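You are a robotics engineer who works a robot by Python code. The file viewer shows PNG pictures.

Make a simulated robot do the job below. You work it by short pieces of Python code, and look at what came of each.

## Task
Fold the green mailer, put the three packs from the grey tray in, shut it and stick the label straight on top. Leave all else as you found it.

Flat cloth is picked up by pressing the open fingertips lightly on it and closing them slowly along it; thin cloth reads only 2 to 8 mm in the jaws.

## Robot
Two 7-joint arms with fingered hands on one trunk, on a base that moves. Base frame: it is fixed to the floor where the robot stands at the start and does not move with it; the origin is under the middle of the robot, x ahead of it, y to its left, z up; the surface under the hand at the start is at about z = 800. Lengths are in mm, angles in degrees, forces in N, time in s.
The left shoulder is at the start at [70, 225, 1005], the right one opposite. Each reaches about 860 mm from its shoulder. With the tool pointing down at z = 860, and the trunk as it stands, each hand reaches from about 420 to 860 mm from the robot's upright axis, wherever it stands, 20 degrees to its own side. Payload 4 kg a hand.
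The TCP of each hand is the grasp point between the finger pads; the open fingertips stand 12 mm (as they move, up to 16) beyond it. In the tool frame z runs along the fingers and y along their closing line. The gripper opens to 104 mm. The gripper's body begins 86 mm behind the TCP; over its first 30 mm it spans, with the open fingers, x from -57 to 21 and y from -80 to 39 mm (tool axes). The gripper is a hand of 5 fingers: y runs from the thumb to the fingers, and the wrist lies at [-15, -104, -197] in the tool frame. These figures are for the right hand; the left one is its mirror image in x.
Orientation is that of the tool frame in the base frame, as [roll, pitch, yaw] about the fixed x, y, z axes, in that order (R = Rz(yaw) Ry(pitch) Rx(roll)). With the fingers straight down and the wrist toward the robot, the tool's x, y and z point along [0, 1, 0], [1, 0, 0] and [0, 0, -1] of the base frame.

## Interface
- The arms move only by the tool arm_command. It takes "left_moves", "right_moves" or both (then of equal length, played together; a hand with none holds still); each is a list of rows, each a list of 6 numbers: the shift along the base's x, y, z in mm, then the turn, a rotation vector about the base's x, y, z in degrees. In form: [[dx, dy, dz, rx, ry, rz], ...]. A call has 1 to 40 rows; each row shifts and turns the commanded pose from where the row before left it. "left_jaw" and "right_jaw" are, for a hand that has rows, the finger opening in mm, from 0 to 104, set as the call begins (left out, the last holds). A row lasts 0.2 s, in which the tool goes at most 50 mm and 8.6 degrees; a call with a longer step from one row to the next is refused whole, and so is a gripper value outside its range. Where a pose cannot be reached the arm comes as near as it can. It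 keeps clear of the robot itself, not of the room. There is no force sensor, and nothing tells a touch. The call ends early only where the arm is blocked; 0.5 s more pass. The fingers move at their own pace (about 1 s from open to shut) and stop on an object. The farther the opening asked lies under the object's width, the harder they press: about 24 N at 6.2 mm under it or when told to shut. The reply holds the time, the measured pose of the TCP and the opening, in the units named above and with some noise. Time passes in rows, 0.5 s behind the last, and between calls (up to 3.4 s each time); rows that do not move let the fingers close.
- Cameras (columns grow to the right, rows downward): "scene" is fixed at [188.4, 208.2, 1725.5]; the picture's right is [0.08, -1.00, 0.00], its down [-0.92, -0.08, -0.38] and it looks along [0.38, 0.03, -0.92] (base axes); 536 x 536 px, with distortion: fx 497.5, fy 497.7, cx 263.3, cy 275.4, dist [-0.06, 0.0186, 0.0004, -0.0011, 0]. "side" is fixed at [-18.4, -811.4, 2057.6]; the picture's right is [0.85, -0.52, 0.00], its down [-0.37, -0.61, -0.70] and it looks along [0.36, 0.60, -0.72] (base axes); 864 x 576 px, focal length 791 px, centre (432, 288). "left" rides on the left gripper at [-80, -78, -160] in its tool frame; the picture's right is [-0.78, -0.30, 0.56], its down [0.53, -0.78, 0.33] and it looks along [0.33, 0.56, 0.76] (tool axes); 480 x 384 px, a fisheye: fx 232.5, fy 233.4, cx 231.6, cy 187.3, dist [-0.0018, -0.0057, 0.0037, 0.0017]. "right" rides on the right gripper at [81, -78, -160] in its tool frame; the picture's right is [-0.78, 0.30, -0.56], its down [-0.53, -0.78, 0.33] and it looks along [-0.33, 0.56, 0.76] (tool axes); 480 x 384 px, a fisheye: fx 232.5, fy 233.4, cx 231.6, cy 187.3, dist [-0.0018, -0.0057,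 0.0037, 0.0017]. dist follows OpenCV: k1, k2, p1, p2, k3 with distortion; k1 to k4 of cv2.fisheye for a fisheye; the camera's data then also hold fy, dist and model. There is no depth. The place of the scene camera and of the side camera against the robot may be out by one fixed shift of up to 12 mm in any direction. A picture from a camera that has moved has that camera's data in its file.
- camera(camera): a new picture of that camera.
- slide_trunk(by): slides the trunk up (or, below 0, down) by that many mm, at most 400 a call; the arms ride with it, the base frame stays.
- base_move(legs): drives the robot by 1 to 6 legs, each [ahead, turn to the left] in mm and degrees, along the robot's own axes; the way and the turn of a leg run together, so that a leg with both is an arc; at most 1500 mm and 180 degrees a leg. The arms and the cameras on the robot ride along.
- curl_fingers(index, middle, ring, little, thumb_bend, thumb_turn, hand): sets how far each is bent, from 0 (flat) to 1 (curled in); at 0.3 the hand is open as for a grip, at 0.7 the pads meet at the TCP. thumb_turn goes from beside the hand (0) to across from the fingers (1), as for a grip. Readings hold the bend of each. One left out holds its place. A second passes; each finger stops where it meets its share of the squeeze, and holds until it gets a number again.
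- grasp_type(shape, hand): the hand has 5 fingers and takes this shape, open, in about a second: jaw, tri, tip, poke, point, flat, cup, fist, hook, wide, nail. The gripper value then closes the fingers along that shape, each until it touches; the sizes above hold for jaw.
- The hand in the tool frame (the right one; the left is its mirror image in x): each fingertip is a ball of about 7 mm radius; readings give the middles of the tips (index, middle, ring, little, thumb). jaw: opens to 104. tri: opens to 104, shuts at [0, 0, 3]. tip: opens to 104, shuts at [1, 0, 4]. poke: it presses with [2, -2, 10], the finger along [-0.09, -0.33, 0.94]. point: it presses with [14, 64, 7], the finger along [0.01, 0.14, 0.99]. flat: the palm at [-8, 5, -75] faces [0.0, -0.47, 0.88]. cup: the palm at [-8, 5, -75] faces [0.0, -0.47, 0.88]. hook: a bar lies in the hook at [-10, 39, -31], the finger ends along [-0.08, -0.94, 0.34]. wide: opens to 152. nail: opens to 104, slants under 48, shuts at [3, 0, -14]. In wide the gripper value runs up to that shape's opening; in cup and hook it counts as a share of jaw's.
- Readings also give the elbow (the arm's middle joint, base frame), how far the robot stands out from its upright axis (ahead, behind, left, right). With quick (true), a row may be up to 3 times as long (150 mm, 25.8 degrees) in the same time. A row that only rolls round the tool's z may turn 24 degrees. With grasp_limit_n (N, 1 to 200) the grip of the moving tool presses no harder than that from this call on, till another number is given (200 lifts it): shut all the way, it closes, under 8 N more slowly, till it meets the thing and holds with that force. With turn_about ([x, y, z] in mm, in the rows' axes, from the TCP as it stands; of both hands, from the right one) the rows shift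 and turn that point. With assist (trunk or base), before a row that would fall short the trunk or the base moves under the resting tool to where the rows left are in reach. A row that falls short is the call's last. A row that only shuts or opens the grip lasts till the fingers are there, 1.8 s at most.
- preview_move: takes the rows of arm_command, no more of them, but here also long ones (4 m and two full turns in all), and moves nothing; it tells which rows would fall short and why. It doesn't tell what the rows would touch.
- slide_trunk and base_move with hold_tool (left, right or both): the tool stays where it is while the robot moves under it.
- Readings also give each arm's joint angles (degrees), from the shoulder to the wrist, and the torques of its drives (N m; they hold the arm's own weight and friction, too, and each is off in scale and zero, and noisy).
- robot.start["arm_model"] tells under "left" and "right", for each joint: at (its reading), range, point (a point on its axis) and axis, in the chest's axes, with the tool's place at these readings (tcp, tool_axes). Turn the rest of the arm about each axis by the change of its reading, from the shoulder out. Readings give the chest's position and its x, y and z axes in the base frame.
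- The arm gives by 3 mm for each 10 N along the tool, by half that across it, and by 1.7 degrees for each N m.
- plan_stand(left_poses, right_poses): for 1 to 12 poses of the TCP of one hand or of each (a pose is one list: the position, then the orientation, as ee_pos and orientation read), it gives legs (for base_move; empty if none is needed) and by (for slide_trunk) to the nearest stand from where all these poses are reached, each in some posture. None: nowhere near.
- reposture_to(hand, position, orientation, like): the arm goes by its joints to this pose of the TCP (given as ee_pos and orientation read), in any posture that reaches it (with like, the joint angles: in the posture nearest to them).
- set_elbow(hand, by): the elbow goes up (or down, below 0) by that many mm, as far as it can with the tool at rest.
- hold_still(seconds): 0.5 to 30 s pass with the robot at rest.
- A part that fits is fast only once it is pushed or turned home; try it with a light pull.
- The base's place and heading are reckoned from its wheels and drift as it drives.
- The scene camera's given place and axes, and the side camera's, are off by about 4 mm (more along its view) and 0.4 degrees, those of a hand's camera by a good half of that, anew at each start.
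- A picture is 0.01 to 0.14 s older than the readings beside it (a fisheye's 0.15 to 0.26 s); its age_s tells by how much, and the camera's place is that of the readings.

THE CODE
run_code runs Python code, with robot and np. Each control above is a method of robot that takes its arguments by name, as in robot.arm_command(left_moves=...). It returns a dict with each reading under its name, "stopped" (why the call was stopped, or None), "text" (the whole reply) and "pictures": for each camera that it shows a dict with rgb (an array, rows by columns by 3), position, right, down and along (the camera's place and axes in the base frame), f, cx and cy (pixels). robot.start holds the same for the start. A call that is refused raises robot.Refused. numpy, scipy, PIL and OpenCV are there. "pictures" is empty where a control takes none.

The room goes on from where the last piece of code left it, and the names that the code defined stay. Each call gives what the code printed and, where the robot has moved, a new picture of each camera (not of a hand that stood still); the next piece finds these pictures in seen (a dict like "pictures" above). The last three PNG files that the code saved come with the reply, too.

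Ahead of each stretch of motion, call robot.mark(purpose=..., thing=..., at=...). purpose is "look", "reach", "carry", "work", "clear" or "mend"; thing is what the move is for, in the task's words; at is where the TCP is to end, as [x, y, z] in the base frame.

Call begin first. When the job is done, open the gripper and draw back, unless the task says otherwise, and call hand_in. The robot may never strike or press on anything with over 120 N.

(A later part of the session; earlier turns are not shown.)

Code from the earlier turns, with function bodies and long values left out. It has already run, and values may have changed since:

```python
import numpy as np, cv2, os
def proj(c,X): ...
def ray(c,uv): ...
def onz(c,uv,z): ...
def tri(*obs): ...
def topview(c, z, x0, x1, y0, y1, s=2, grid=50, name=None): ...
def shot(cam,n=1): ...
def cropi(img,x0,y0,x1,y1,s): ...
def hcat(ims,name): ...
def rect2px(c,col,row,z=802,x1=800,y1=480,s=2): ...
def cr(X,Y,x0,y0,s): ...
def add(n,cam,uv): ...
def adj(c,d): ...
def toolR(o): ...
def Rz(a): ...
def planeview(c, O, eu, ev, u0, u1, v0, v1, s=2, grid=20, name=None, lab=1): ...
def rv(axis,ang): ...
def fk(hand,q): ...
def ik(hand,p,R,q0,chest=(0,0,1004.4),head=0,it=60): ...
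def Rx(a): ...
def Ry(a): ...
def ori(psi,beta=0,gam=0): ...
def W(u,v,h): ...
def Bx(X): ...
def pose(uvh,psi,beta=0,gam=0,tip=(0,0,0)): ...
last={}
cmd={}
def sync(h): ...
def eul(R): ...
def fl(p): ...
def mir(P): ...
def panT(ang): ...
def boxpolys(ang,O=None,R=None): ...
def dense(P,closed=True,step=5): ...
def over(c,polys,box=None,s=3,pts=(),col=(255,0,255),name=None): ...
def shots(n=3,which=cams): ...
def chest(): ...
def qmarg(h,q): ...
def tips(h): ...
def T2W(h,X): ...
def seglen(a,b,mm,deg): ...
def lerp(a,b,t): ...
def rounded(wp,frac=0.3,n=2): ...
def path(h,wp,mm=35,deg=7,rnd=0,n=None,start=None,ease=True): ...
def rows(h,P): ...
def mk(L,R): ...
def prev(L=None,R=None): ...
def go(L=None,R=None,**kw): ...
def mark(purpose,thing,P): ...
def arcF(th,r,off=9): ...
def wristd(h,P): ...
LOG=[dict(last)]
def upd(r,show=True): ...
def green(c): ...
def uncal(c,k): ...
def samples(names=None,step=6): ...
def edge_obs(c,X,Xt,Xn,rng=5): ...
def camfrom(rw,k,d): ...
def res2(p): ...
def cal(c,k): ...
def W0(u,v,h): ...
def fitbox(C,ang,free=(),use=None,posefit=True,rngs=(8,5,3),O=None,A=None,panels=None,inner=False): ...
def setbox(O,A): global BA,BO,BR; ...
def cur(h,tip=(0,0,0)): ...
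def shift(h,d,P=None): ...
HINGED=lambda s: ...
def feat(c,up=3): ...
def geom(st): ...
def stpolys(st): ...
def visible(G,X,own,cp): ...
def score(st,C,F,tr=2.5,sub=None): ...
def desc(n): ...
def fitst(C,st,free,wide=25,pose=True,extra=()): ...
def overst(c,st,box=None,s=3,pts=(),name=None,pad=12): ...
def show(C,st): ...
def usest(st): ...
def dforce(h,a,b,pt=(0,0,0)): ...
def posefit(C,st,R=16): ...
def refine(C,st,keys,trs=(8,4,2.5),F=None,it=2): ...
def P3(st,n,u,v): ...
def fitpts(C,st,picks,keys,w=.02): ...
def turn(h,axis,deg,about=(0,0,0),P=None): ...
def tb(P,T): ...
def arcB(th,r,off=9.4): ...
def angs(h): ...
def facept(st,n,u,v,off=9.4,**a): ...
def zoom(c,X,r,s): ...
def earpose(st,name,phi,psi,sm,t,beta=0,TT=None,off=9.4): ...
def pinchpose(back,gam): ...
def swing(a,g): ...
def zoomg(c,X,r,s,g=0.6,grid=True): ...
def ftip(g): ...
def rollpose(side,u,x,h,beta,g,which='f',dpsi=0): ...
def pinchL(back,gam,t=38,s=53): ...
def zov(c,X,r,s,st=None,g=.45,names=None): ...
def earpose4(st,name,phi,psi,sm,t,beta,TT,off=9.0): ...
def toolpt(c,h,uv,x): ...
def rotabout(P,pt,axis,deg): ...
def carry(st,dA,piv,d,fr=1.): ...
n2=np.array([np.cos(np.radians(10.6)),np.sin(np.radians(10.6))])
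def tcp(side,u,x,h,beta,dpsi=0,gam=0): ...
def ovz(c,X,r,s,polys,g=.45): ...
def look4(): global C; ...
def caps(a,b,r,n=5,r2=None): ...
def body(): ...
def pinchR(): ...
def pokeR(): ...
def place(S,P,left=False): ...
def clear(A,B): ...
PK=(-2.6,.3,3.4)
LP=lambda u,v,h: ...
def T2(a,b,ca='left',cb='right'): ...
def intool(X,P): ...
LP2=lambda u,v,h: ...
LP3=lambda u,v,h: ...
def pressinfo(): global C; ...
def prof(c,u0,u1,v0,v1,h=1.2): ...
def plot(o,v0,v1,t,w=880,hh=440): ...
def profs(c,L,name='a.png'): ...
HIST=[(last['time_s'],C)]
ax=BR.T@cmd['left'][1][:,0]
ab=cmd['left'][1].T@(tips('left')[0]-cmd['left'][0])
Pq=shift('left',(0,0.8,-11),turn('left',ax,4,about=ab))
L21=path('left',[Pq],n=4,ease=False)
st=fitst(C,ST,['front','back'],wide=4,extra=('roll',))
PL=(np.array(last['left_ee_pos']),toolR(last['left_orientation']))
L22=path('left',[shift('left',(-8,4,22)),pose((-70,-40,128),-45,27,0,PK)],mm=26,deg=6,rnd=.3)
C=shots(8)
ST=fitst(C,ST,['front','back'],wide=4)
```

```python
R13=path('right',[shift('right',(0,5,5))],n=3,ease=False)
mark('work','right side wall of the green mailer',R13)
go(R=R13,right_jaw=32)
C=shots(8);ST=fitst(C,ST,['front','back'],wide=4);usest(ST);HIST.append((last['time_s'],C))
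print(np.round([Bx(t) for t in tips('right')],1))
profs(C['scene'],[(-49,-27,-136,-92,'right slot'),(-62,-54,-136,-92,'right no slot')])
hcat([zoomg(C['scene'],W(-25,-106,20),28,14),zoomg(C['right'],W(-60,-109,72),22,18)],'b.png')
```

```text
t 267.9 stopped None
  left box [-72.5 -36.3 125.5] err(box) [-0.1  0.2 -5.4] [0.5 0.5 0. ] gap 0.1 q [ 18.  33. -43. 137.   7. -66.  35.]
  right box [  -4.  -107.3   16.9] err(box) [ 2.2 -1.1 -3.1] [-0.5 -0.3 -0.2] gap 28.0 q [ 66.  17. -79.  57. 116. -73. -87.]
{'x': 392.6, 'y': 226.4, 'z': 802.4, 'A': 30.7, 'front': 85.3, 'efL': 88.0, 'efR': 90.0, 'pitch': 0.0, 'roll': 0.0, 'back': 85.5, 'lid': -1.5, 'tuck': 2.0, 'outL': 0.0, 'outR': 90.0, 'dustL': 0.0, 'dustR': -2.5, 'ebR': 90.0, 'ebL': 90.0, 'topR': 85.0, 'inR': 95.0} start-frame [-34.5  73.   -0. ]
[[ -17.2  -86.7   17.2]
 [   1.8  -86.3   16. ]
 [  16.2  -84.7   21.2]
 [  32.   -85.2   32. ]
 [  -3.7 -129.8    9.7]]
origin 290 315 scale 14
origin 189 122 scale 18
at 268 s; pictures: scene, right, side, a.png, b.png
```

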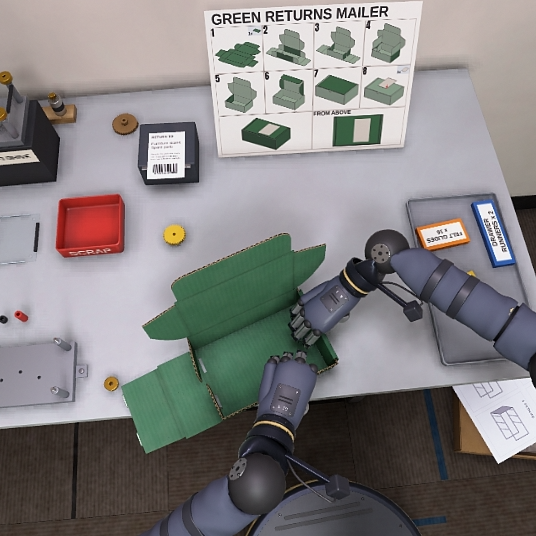

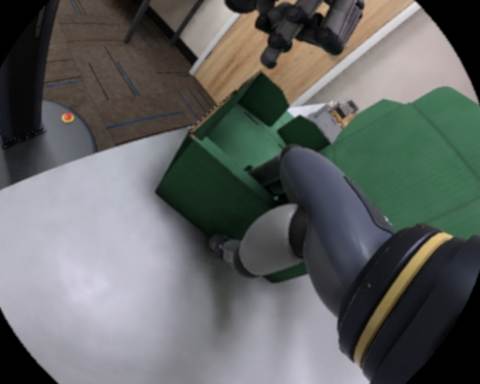

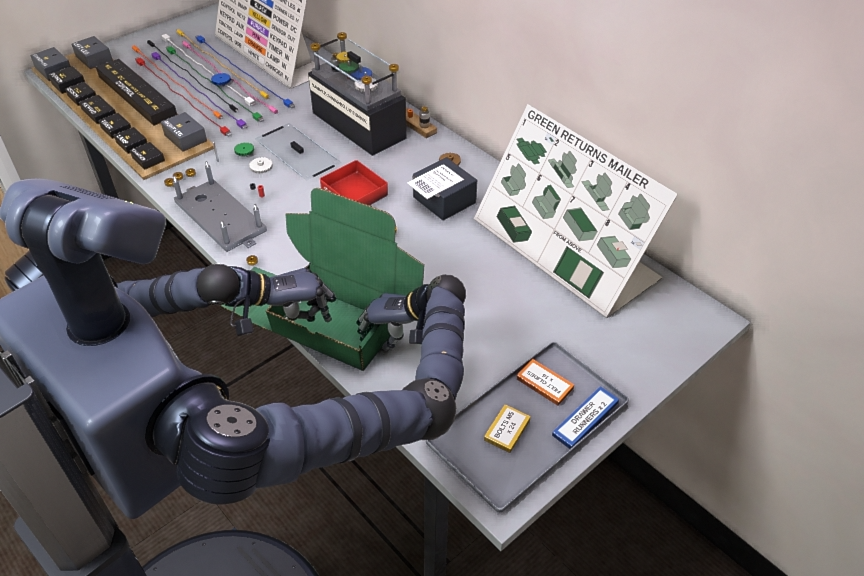

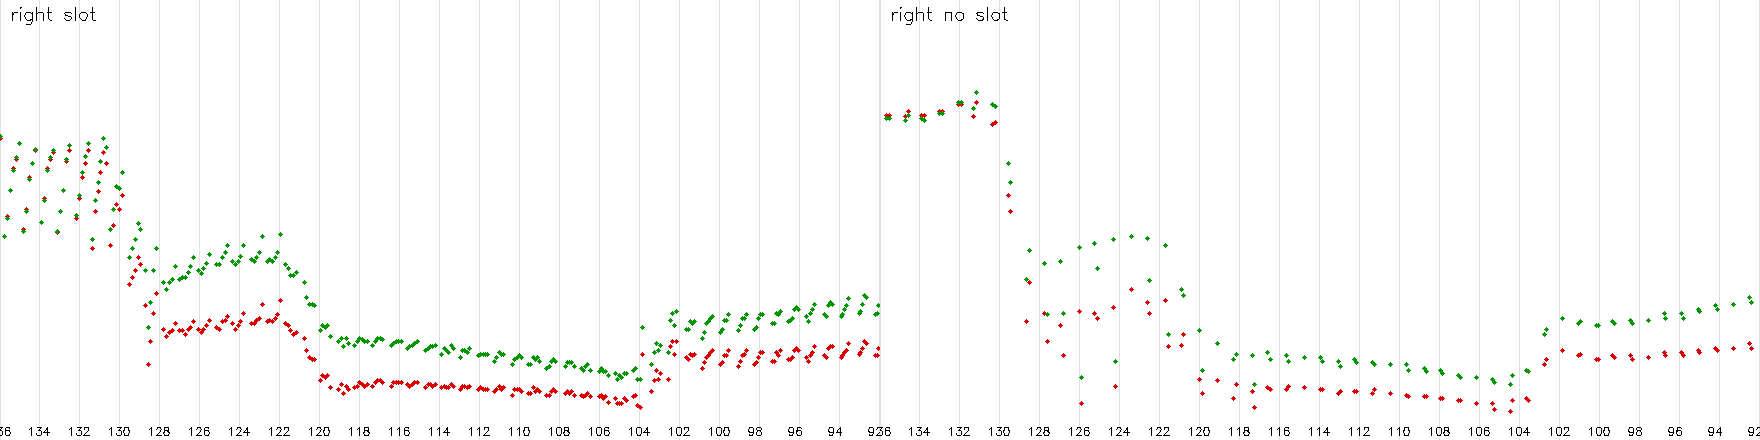

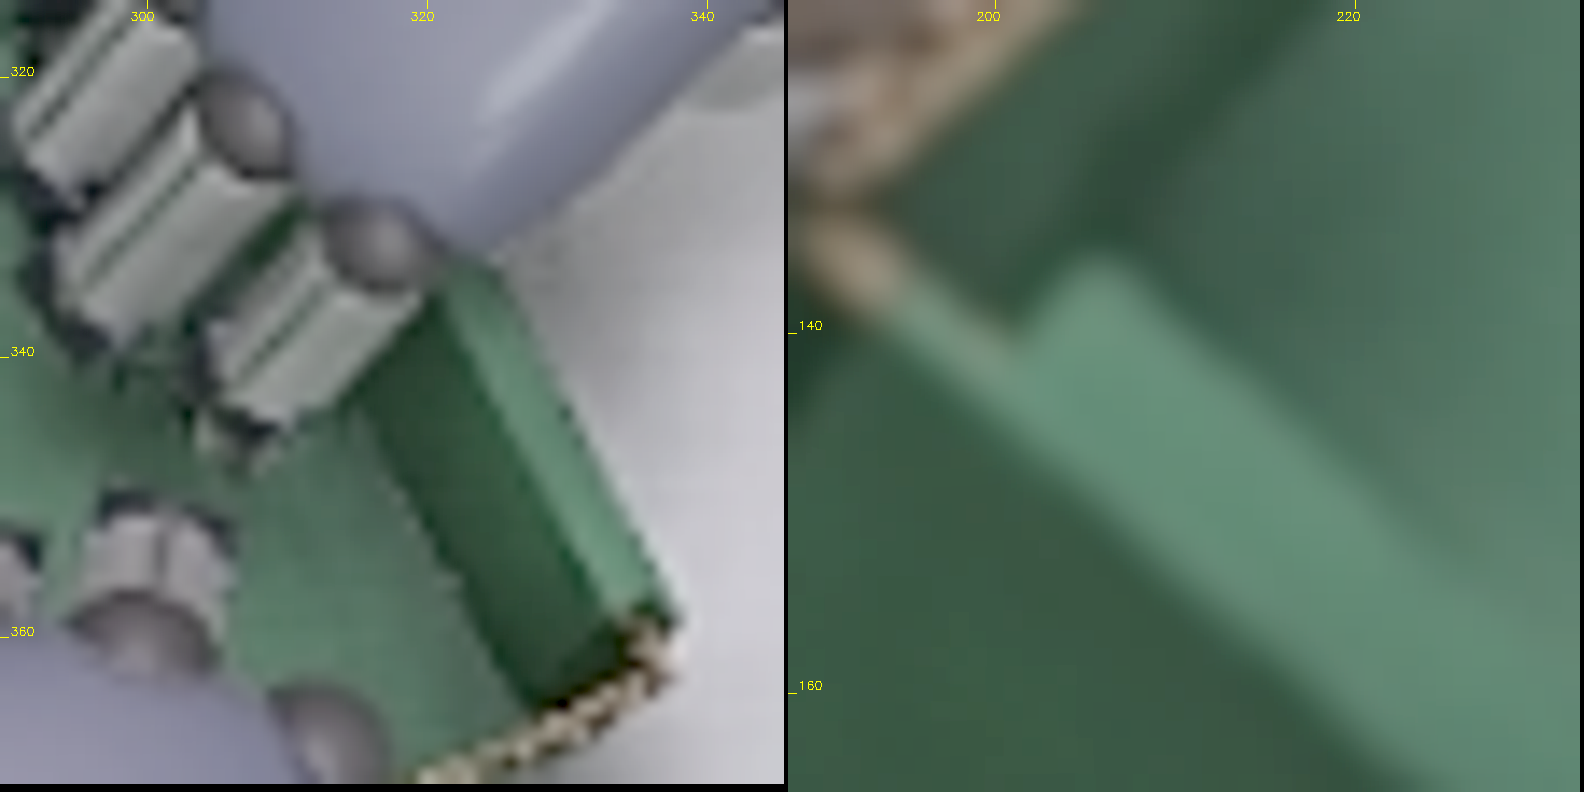

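```python
from scipy.optimize import minimize
G=42
def lpose(U,x,h,beta,g=G,dpsi=0,gam=0):   # left hand, thumb tip at (x,h), x inward from left crease
    return pose((U,111.5-x,h),-90+dpsi,beta,gam,(0,-(g+15)/2,3))
def balls2d(x,h,beta,g=G):
    y0=(g+15)/2;b=np.radians(beta);out=[]
    pts=[((y0,4),7),((y0+10,-5),8.5),((y0+15,-14),9),((y0+20,-24),10),((46,-40),10),((42,-56),10.5),((38,-73),12),((-y0,3),7),((-y0-12,-14),9)]
    for (y,z),r in pts:
        y+=y0;z-=3;out.append((x+y*np.cos(b)+z*np.sin(b),h+y*np.sin(b)-z*np.cos(b),r))
    return np.array(out)
def chain(a):
    t=np.radians(np.cumsum(a));p=[np.zeros(2)]
    for L,tt in zip((71.5,5.5,72.5),t): p.append(p[-1]+L*np.array([-np.cos(tt),np.sin(tt)]))
    return np.array(p)
def Ecr(th):
    s=np.linspace(0,th,12);return np.trapezoid(.26*np.radians(np.minimum(np.abs(s),.46*np.abs(s)+4.3)+5)*np.sign(s),np.radians(s))*1000
def solve2d(B,a0):
    def f(a):
        p=chain(a);E=sum(Ecr(t) for t in a)+50*max(0,a[0]-91)**2
        for i in range(3):
            d=p[i+1]-p[i];L=np.linalg.norm(d);d=d/L;nrm=np.array([d[1],-d[0]])  # toward inner face
            q=B[:,:2]-p[i];s=q@d;e=q@nrm
            inside=(s>=0)&(s<=L);pen=np.where(inside&(e<25),e+B[:,2]+1.2,0)
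            if i==2: 
                de=np.linalg.norm(B[:,:2]-p[3],axis=1);pen=np.where(s>L,np.where(e<0,B[:,2]+1.2-de,0),pen)
            E+=3*np.sum(np.maximum(pen,0)**2)
        return E
    return minimize(f,a0,method='Nelder-Mead',options=dict(xatol=.1,fatol=.02,initial_simplex=np.array(a0)+np.r_[np.zeros((1,3)),np.eye(3)*3])).x
WP=[(-152,-100,55),(-147,-60,55),(-136,-25,55),(-113,8,55),(-80,33,55),(-45,49,55),(-20,55,54),(-8,56,50),(-8,55,34),(-8,47,15),(-8,41,7)]
a=np.zeros(3)
for w0,w1 in zip(WP[:-1],WP[1:]):
    for t in (.17,.33,.5,.67,.83,1):
        w=np.array(w0)*(1-t)+np.array(w1)*t;B=balls2d(*w);a=solve2d(B,a)
        if t in(.5,1):
            p=chain(a);d=(p[3]-p[2]);hear=p[2][1]+(4-p[2][0])*d[1]/d[0] if (p[2][0]<4<p[3][0]) else np.nan
            print(np.round(w),'ang',np.round(a),'corner',np.round(p[2]),'end',np.round(p[3]),'tip',np.round(B[0,:2]),'h over ear',np.round(hear))
```

```text
[-150.  -80.   55.] ang [6. 1. 1.] corner [-77.   9.] end [-148.   19.] tip [-116.  -34.] h over ear nan
[-147  -60   55] ang [13.  3.  2.] corner [-75.  17.] end [-144.   39.] tip [-113.  -14.] h over ear nan
[-142.  -42.   55.] ang [19.  4.  3.] corner [-73.  26.] end [-138.   57.] tip [-108.    4.] h over ear nan
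[-136  -25   55] ang [27.  4.  4.] corner [-68.  35.] end [-128.   77.] tip [-102.   21.] h over ear nan
[-124.   -8.   55.] ang [35.  6.  5.] corner [-63.  45.] end [-113.   97.] tip [-91.  38.] h over ear nan
[-113    8   55] ang [43.  8.  6.] corner [-56.  53.] end [-95. 114.] tip [-79.  54.] h over ear nan
[-96.  20.  55.] ang [53.  8.  6.] corner [-46.  62.] end [-75. 128.] tip [-63.  67.] h over ear nan
[-80  33  55] ang [64.  7.  5.] corner [-33.  70.] end [-50. 140.] tip [-46.  79.] h over ear nan
[-62.  41.  55.] ang [74.  9.  6.] corner [-20.  74.] end [-22. 147.] tip [-29.  87.] h over ear nan
[-45  49  55] ang [85.  7.  4.] corner [-6. 77.] end [  3. 149.] tip [-11.  95.] h over ear nan
[-32.  52.  54.] ang [91. 12.  6.] corner [ 2. 77.] end [ 26. 145.] tip [ 1. 98.] h over ear 81.0
[-20  55  54] ang [91. 24. 16.] corner [ 4. 76.] end [ 51. 131.] tip [ 14. 101.] h over ear 77.0
[-14.  56.  52.] ang [91. 30. 21.] corner [ 4. 76.] end [ 61. 121.] tip [ 22. 100.] h over ear nan
[-8 56 50] ang [90. 34. 28.] corner [ 3. 76.] end [ 67. 111.] tip [29. 99.] h over ear 77.0
[-8. 56. 42.] ang [90. 40. 33.] corner [ 4. 76.] end [73. 96.] tip [35. 93.] h over ear 76.0
[-8 55 34] ang [90. 46. 39.] corner [ 4. 75.] end [76. 81.] tip [40. 86.] h over ear 75.0
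[-8. 51. 24.] ang [90. 54. 48.] corner [ 4. 75.] end [75. 59.] tip [44. 74.] h over ear nan
[-8 47 15] ang [89. 61. 56.] corner [ 4. 74.] end [69. 41.] tip [47. 61.] h over ear nan
[-8. 44. 11.] ang [89. 64. 60.] corner [ 4. 74.] end [65. 34.] tip [48. 54.] h over ear nan
[-8 41  7] ang [89. 67. 63.] corner [ 4. 74.] end [60. 28.] tip [49. 47.] h over ear 74.0
at 268 s; pictures: none, as the robot has not moved
```

```python
STa=dict(ST);usest(STa)
Pc=shift('right',(0,-2.5,0))
fR,stn=carry(STa,10,W(-6,-109,14),(0,0))
print({k:round(float(stn[k]),1) for k in 'xyA'},np.dot(n2[:2],[stn['x'],stn['y']]))
usest(stn)
U=-2
L23=path('left',[lpose(-50,-60,130,45,dpsi=14),lpose(-25,-175,75,55,dpsi=0)],mm=42,deg=8,rnd=.3)
n=len(L23)
R14=[Pc]*3+path('right',[fR(Pc)],n=4,start=Pc);R14=R14+[R14[-1]]*(n-len(R14))
print(n,wristd('right',[R14[-1]]),wristd('left',L23))
r=prev(L23,R14)
WPL=[lpose(U,-205,-10,55),lpose(U,-192,-85,55),lpose(U,-163,-112,55)]+[lpose(U,*w) for w in WP]
L24=path('left',WPL,mm=40,deg=8,rnd=.25,start=L23[-1])
print(len(L24),wristd('left',L24))
r=prev(L23[::3]+[L23[-1]]+L24,None)
def tabled(X): return np.dot(n2[:2],X[:2])-343.7
for P in L24:
    A=place(pinchR(),P,True);low=A[0][:,2]-A[1]<806
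    print(np.round(Bx(P[0])),'table clr',round(min([-tabled(x)-rr for x,rr in zip(A[0][low],A[1][low])]+[999])),end=' | ')
```

```text
{'x': 376.5, 'y': 216.2, 'A': 40.7} 409.88233126792096
9 [602.] [261. 252. 257. 276. 305. 343. 386. 431. 454.]
PREVIEW: every row is in reach
left fingertips at the last pose, as now bent (base frame): [[179.0, 403.0, 895.0], [160.0, 443.0, 921.0], [167.0, 460.0, 923.0], [172.0, 472.0, 926.0], [152.0, 429.0, 918.0]]
right fingertips at the last pose, as now bent (base frame): [[421.0, 137.0, 820.0], [434.0, 150.0, 820.0], [444.0, 161.0, 824.0], [457.0, 171.0, 835.0], [459.0, 113.0, 814.0]]
18 [471. 504. 535. 561. 582. 576. 546. 516. 488. 465. 448. 430. 414. 401. 391. 385. 383. 383.]
PREVIEW: every row is in reach
left fingertips at the last pose, as now bent (base frame): [[313.0, 282.0, 841.0], [316.0, 297.0, 890.0], [326.0, 310.0, 898.0], [334.0, 320.0, 904.0], [306.0, 286.0, 885.0]]
[-20. 279.  82.] table clr 999 | [-11. 291.  46.] table clr 999 | [ -4. 298.   8.] table clr 81 | [ -2. 295. -31.] table clr 35 | [ -2. 280. -68.] table clr 28 | [ -2. 251. -74.] table clr 14 | [ -2. 244. -35.] table clr 10 | [ -2. 231.   2.] table clr 16 | [ -2. 208.  34.] table clr 999 | [ -2. 176.  58.] table clr 999 | [ -2. 140.  74.] table clr 999 | [ -2. 107.  80.] table clr 999 | [ -2. 101.  77.] table clr 999 | [-2. 98. 73.] table clr 999 | [-2. 96. 67.] table clr 999 | [-2. 94. 60.] table clr 999 | [-2. 92. 52.] table clr 999 | [-2. 92. 47.] table clr 999 |
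at 268 s; pictures: scene, side
```

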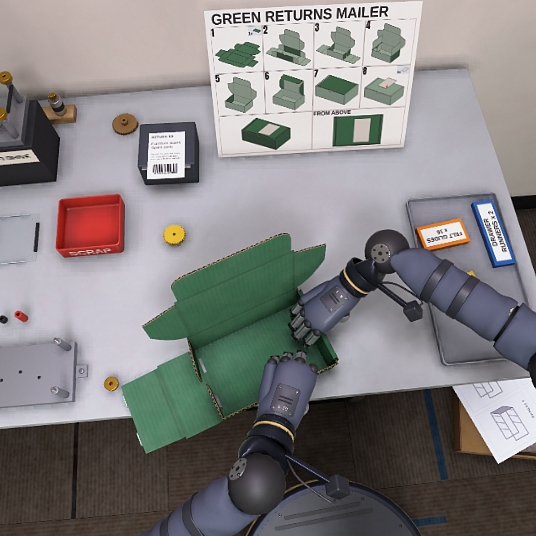

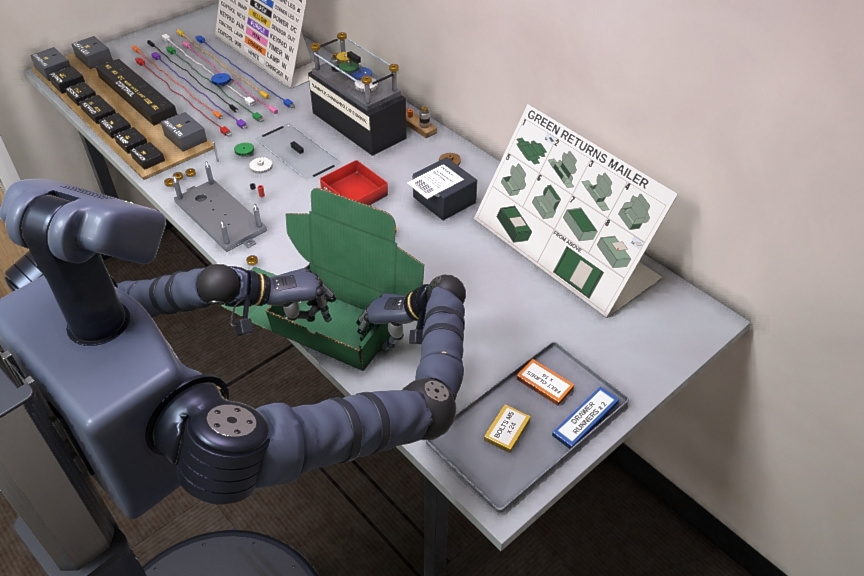

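```python
L23=path('left',[lpose(-50,-60,132,45,dpsi=14),lpose(-22,-195,70,55,dpsi=0)],mm=42,deg=8,rnd=.3)
n=len(L23)
R14=[Pc]*3+path('right',[fR(Pc)],n=5,start=Pc);R14=R14+[R14[-1]]*(n-len(R14))
r=prev(L23,R14)
if 'short' not in r['text']:
    mark('reach','left side wall of the green mailer',L23)
    go(L=L23,R=R14,right_jaw=4)
    r=robot.grasp_type(shape='jaw',hand='left');upd(r)
    C=shots(4);st=posefit(C,stn);ST=fitst(C,st,['front','back','efL','ebL','outL'],wide=8);usest(ST);show(C,ST)
    print(np.round([Bx(t) for t in tips('right')],1),angs('right'))
```

```text
PREVIEW: every row is in reach
left fingertips at the last pose, as now bent (base frame): [[168.0, 420.0, 890.0], [149.0, 460.0, 916.0], [156.0, 477.0, 918.0], [161.0, 489.0, 921.0], [141.0, 446.0, 913.0]]
right fingertips at the last pose, as now bent (base frame): [[421.0, 137.0, 820.0], [434.0, 150.0, 820.0], [444.0, 161.0, 824.0], [457.0, 171.0, 835.0], [459.0, 113.0, 814.0]]
t 270.4 stopped None
  left box [-20.8 292.5  87.8] err(box) [ 1.2 -0.1 -7.3] [ 0.5 -0.1 -0.3] gap 0.1 q [-42.  69.  11.  93.  -6.  71.  56.]
  right box [  -8.4 -109.4   17.5] err(box) [ 0.8  1.2 -2.5] [-0.5 -0.2 -0.7] gap 5.7 q [ 67.  12. -79.  48. 117. -82. -96.]
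t 271.4 stopped None
  left box [-20.8 293.   87.6] err(box) [ 1.2  0.4 -7.5] [ 0.5 -0.  -0.3] gap 94.7 q [-42.  69.  11.  93.  -6.  71.  56.]
  right box [  -8.4 -109.4   17.6] err(box) [ 0.7  1.2 -2.4] [-0.5 -0.2 -0.7] gap 5.3 q [ 67.  12. -79.  48. 117. -82. -96.]
{'x': 380.8, 'y': 215.6, 'z': 802.4, 'A': 38.4, 'front': 86.8, 'efL': 88.0, 'efR': 90.0, 'pitch': 0.0, 'roll': 0.0, 'back': 85.0, 'lid': -1.5, 'tuck': 2.0, 'outL': 1.0, 'outR': 90.0, 'dustL': 0.0, 'dustR': -2.5, 'ebR': 90.0, 'ebL': 81.0, 'topR': 85.0, 'inR': 95.0} start-frame [-48.7  65.7  -0. ]
[[ -15.5  -96.6   14.2]
 [   1.6  -96.6   16.8]
 [  18.4  -96.2   17.8]
 [  33.2  -94.7   30.2]
 [  -5.1 -117.1   12.2]] [102.2  11.    0.5]
at 272 s; pictures: scene, right, left, side, a.png, b.png
```

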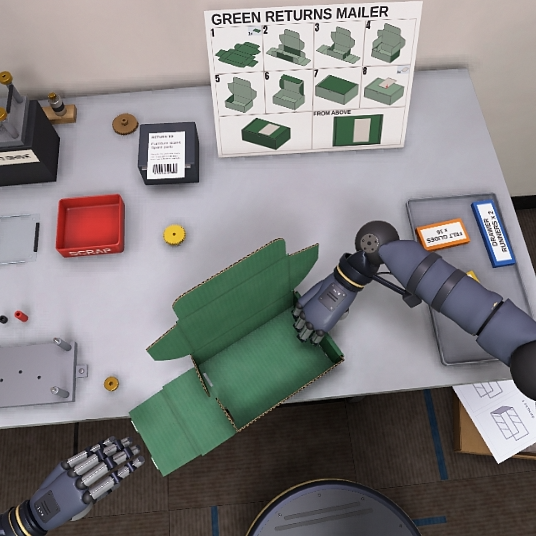

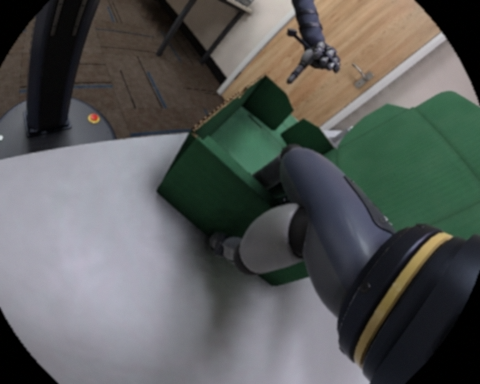

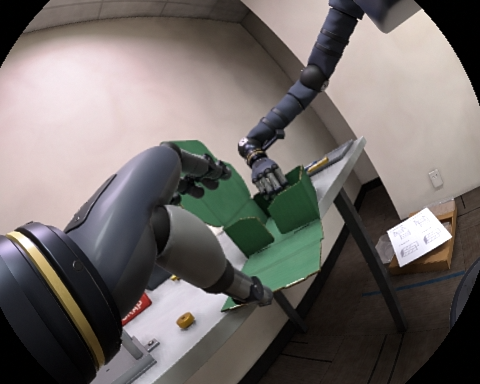

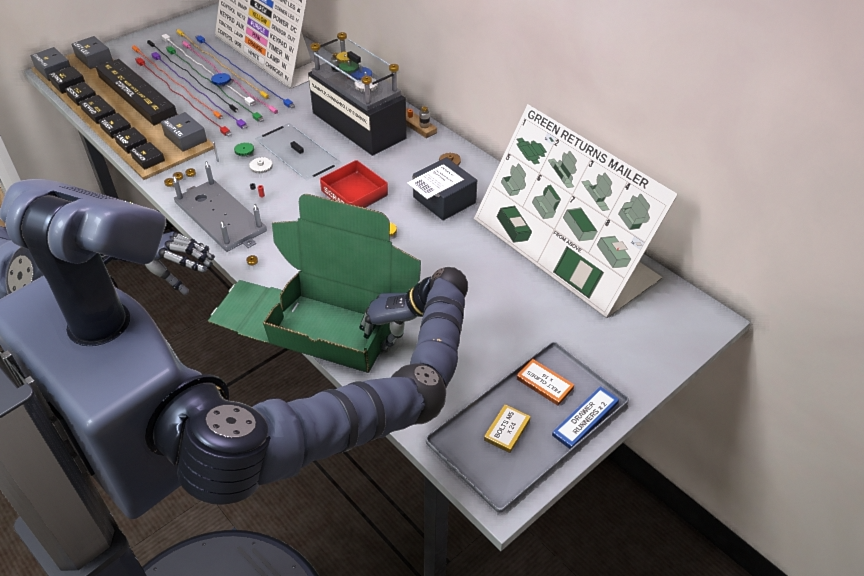

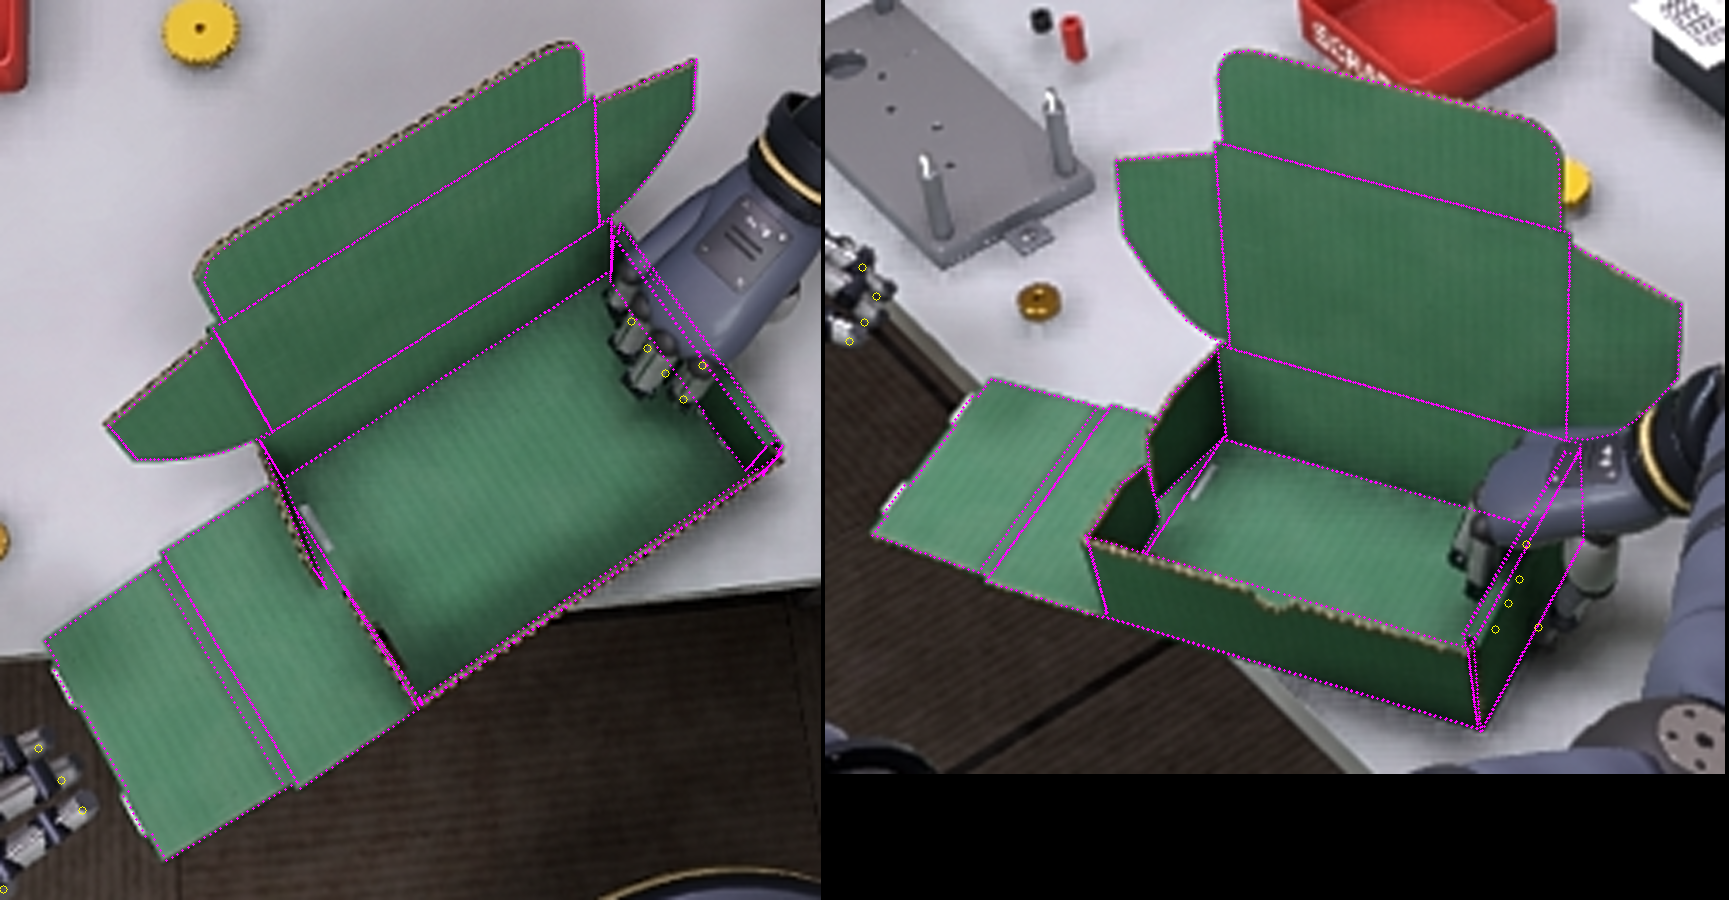

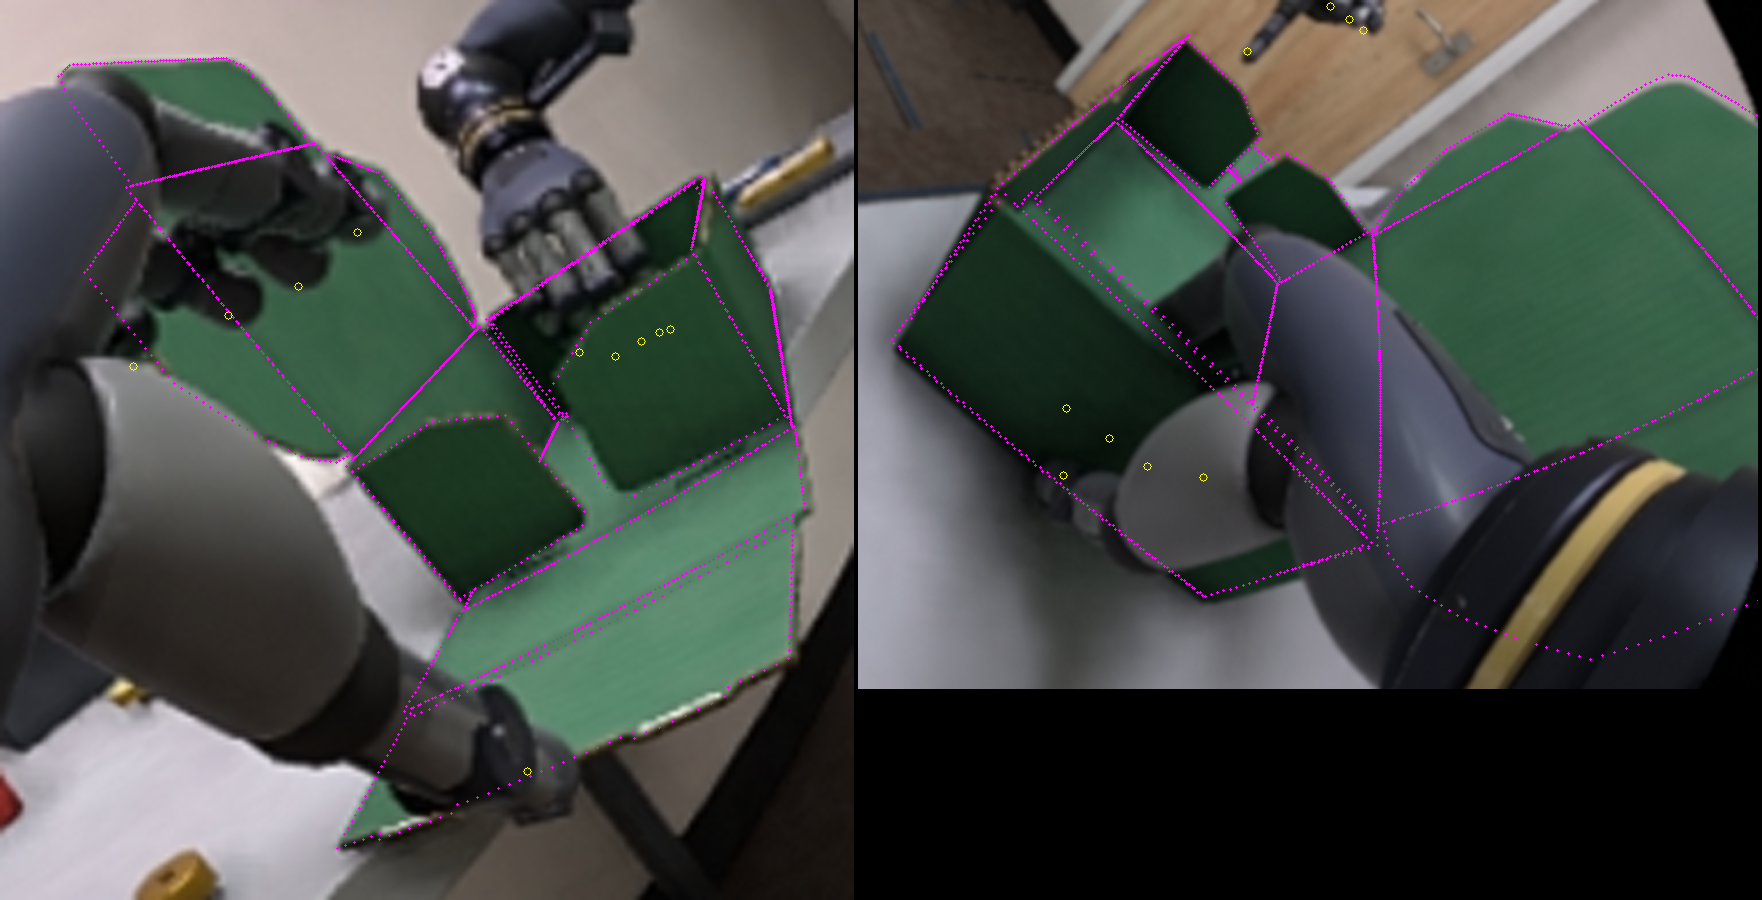

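```python
sync('left');sync('right')
Ra=turn('right',(1,0,0),-5,P=shift('right',(0,0,5)))
Rb=pose((1,-103.5,25),90,-6,0);Rc=pose((1,-103.5,3),90,-6,0)
R15=[Ra]+path('right',[Rb],n=3,ease=False,start=Ra)+path('right',[Rc],n=3,ease=False,start=Rb)
UL=-16
L25=path('left',[lpose(UL,-218,-10,55),lpose(UL,-200,-98,55)],n=len(R15),rnd=.3)
r=prev(L25,R15)
if 'short' not in r['text']:
    mark('reach','left side wall of the green mailer',L25)
    go(L=L25,R=R15,right_jaw=104,left_jaw=G)
    print(last['left_finger_gap'],last['left_fingertips'],dforce('right',LOG[-2],LOG[-1],(0,59,3))[0])
    print(np.round([Bx(t) for t in tips('right')],1));print(np.round([Bx(t) for t in tips('left')],1))
    C=shots(4);ST=fitst(C,ST,['front','back'],wide=4);usest(ST);show(C,ST)
```

```text
PREVIEW: every row is in reach
left fingertips at the last pose, as now bent (base frame): [[200.0, 406.0, 777.0], [214.0, 416.0, 777.0], [226.0, 428.0, 780.0], [225.0, 451.0, 784.0], [161.0, 464.0, 682.0]]
right fingertips at the last pose, as now bent (base frame): [[436.0, 138.0, 800.0], [451.0, 147.0, 802.0], [465.0, 155.0, 805.0], [475.0, 166.0, 817.0], [455.0, 125.0, 804.0]]
t 274.4 stopped None
  left box [-16.5 299.7 -70.5] err(box) [-0.5  2.   2.4] [ 0.3 -0.1  0.3] gap 41.0 q [ -2.  49. -20.  51. -23.  90.  50.]
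  right box [   1.8 -102.5   11.1] err(box) [0.8 1.  8.1] [ 2.1 -0.7  0.3] gap 105.5 q [ 70.  15. -86.  62. 105. -68. -74.]
41.0 [[-5.6, 28.3, 3.8], [10.3, 28.1, 3.9], [28.0, 28.9, 0.5], [42.5, 29.8, -12.1], [0.0, -29.5, 2.5]] [  1.3   4.9 -18.6]
[[  -3.7  -43.8    4.3]
 [  13.6  -27.7    5.7]
 [  29.4  -43.8    7.4]
 [  45.   -42.4   26.2]
 [   1.4 -162.6   12.9]]
[[-22.  280.2 -49.6]
 [ -6.1 280.3 -49.8]
 [ 11.6 282.7 -47.2]
 [ 26.  292.5 -39.1]
 [-16.5 314.7 -96. ]]
{'x': 365.0, 'y': 240.3, 'z': 802.4, 'A': 38.7, 'front': 87.3, 'efL': 88.0, 'efR': 90.0, 'pitch': 0.0, 'roll': 0.0, 'back': 85.5, 'lid': -1.5, 'tuck': 2.0, 'outL': 1.0, 'outR': 90.0, 'dustL': 0.0, 'dustR': -2.5, 'ebR': 90.0, 'ebL': 81.0, 'topR': 85.0, 'inR': 95.0} start-frame [-57.4  93.7  -0. ]
at 274 s; pictures: scene, right, left, side, a.png, b.png
```

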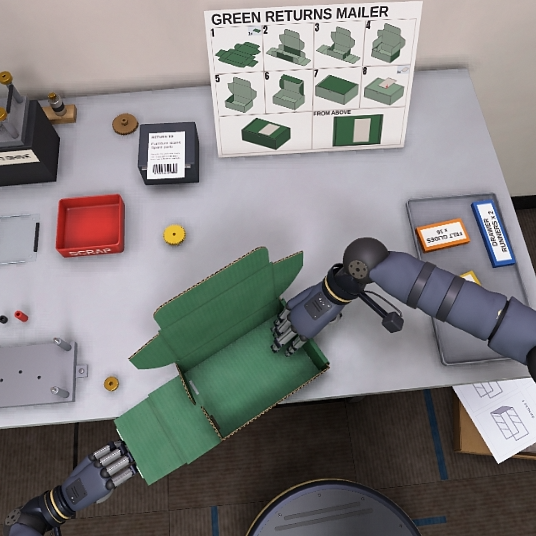

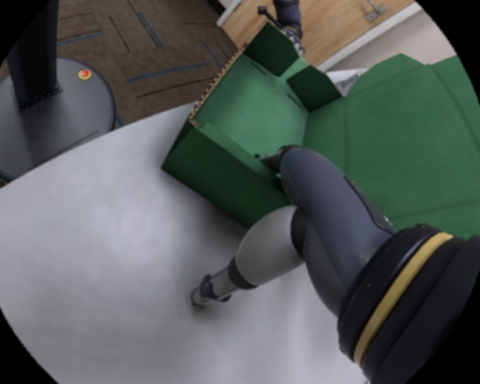

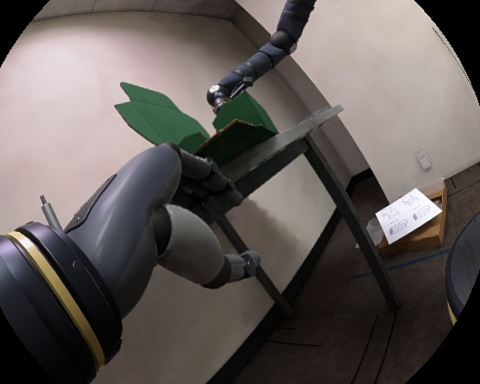

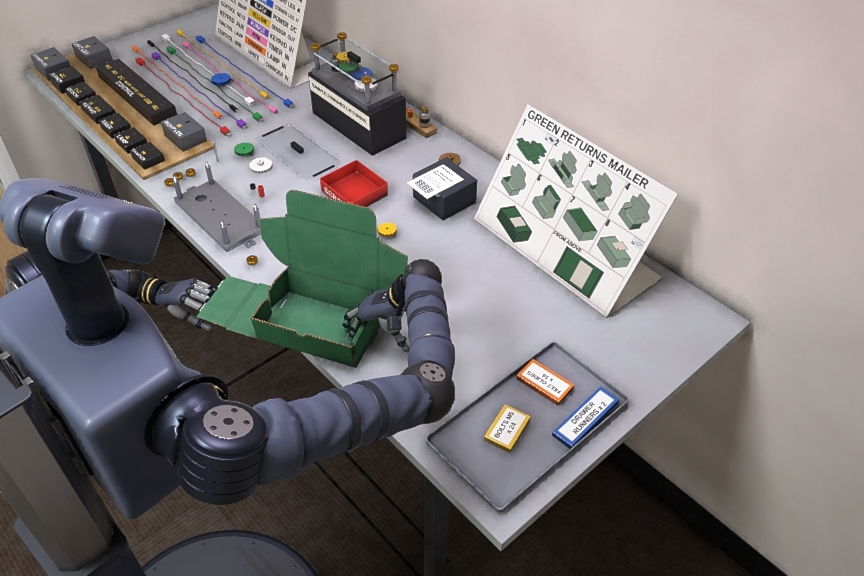

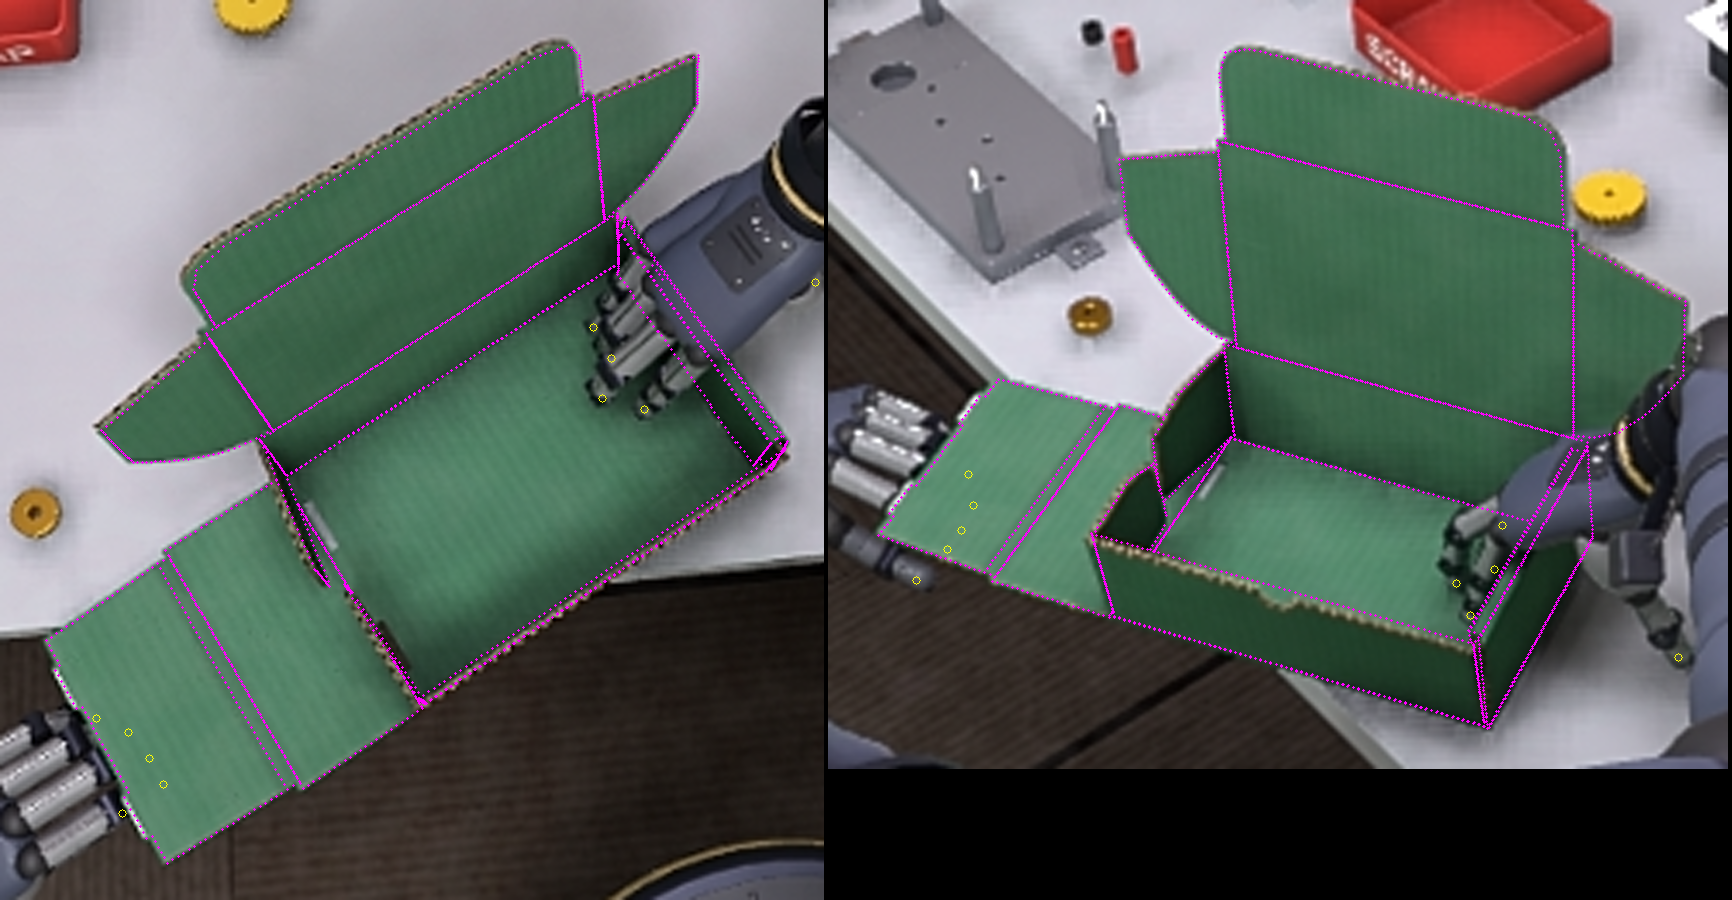

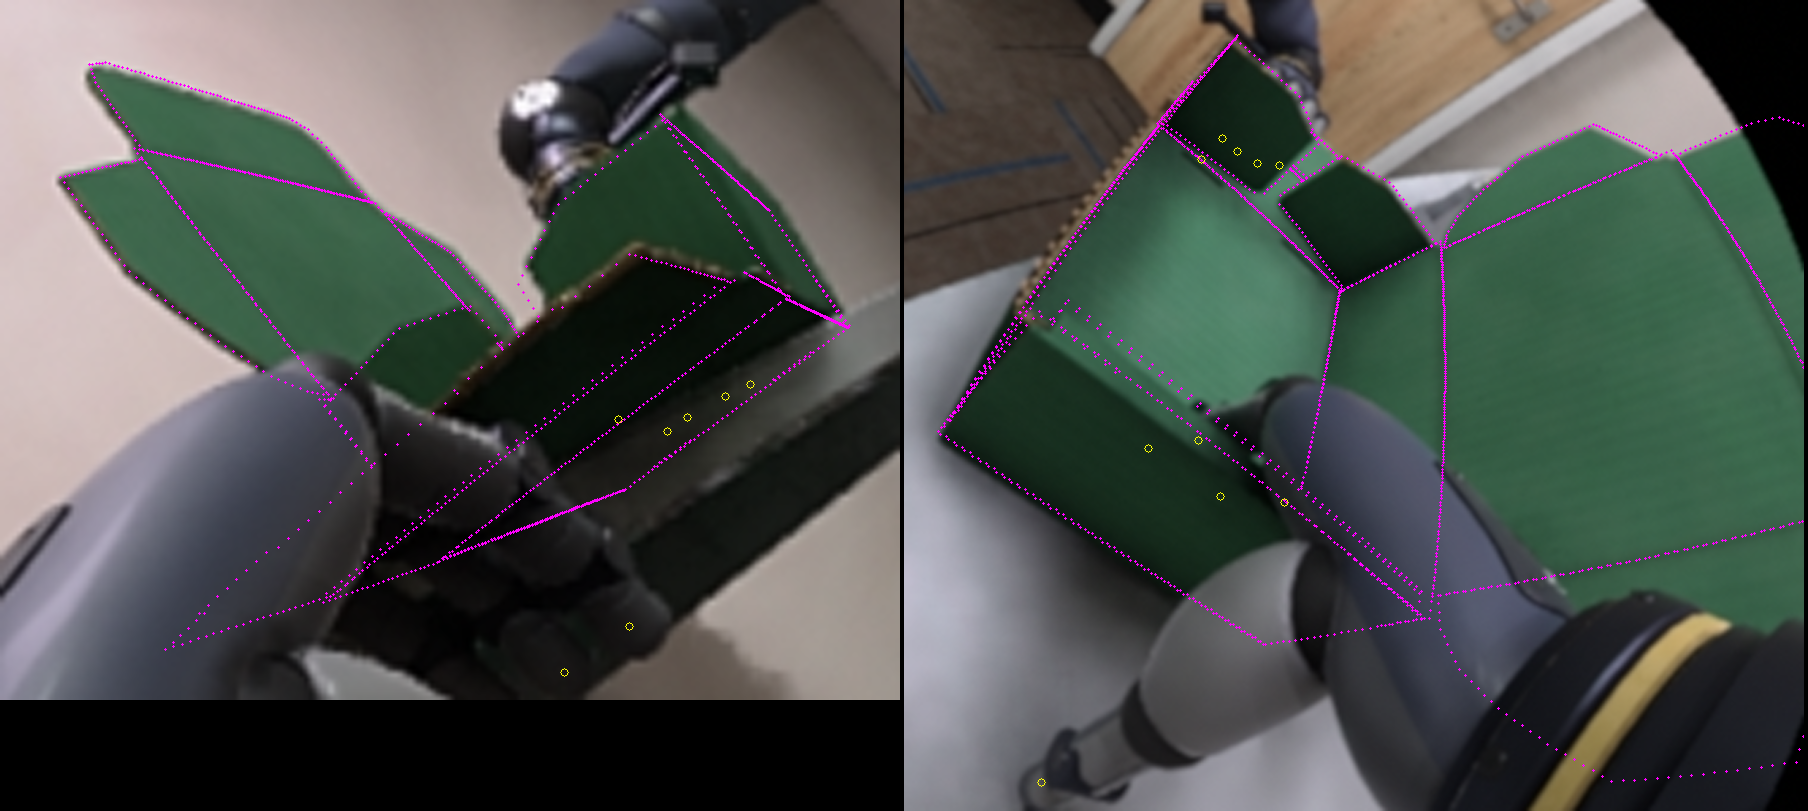

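```python
U=-3
WPL=[lpose(-7,-153,-100,55),lpose(U,-147,-60,55)]+[lpose(U,*w) for w in [(-136,-25,55),(-113,8,55),(-80,33,55),(-45,49,55),(-22,55,54),(-9,56,50)]]
L26=path('left',WPL,mm=28,deg=8,rnd=.25)
for P in L26[:6]:
    A=place(pinchR(),P,True);low=A[0][:,2]-A[1]<806
    print(np.round(Bx(P[0])),'table clr',round(min([-tabled(x)-rr for x,rr in zip(A[0][low],A[1][low])]+[999])),end=' | ')
r=prev(L26,None)
if 'short' not in r['text']:
    mark('work','left side wall of the green mailer',L26)
    go(L=L26)
    print(last['left_finger_gap'],last['left_fingertips'],dforce('right',LOG[-3],LOG[-1],(0,59,3))[0])
    C=shots(4);st=posefit(C,{**ST,'outL':90,'topL':32,'inL':28,'ebL':90});ST=fitst(C,st,['front','back','outL',('topL','inL')],wide=9);usest(ST);show(C,ST)
    print(np.round([Bx(t) for t in tips('right')],1));print(np.round([Bx(t) for t in tips('left')],1))
```

```text
[-11. 257. -73.] table clr 22 | [ -4. 247. -50.] table clr 12 | [ -3. 241. -23.] table clr 8 | [ -3. 230.   3.] table clr 31 | [ -3. 215.  26.] table clr 46 | [ -3. 194.  45.] table clr 999 | PREVIEW: every row is in reach
left fingertips at the last pose, as now bent (base frame): [[305.0, 299.0, 903.0], [318.0, 309.0, 903.0], [329.0, 322.0, 905.0], [336.0, 338.0, 914.0], [286.0, 332.0, 860.0]]
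t 276.9 stopped None
  left box [ -4.7 107.4  83.6] err(box) [-1.7  2.9  3.8] [-0.2 -0.3 -0. ] gap 40.5 q [ -2.  61. -21. 100. -24.  48.  73.]
  right box [  -1.3 -130.6   17.7] err(box) [ 1.3  2.  14.7] [ 2.  -0.8  0.3] gap 100.2 q [ 70.  15. -86.  63. 105. -68. -74.]
40.5 [[-6.2, 24.5, 4.0], [10.3, 28.1, 3.9], [28.0, 28.9, 0.5], [42.5, 29.8, -12.1], [0.0, -29.5, 2.5]] [  1.7   4.1 -23.3]
{'x': 377.0, 'y': 224.4, 'z': 802.4, 'A': 38.6, 'front': 85.8, 'efL': 88.0, 'efR': 90.0, 'pitch': 0.0, 'roll': 0.0, 'back': 85.5, 'lid': -1.5, 'tuck': 2.0, 'outL': 91.5, 'outR': 90.0, 'dustL': 0.0, 'dustR': -2.5, 'ebR': 90.0, 'ebL': 90.0, 'topR': 85.0, 'inR': 95.0, 'topL': 18.0, 'inL': 18.0} start-frame [-50.1  75.2  -0. ]
[[  -6.4  -52.7   10.7]
 [  10.1  -63.     9.7]
 [  27.3  -52.2   14. ]
 [  42.7  -53.    33. ]
 [  -1.1 -170.9   19.6]]
[[-10.5 108.5  99.8]
 [  6.  106.3 102.7]
 [ 23.7 108.4 105.6]
 [ 38.1 117.5 114.4]
 [ -4.1 144.2  59.3]]
at 277 s; pictures: scene, right, left, side, a.png, b.png
```

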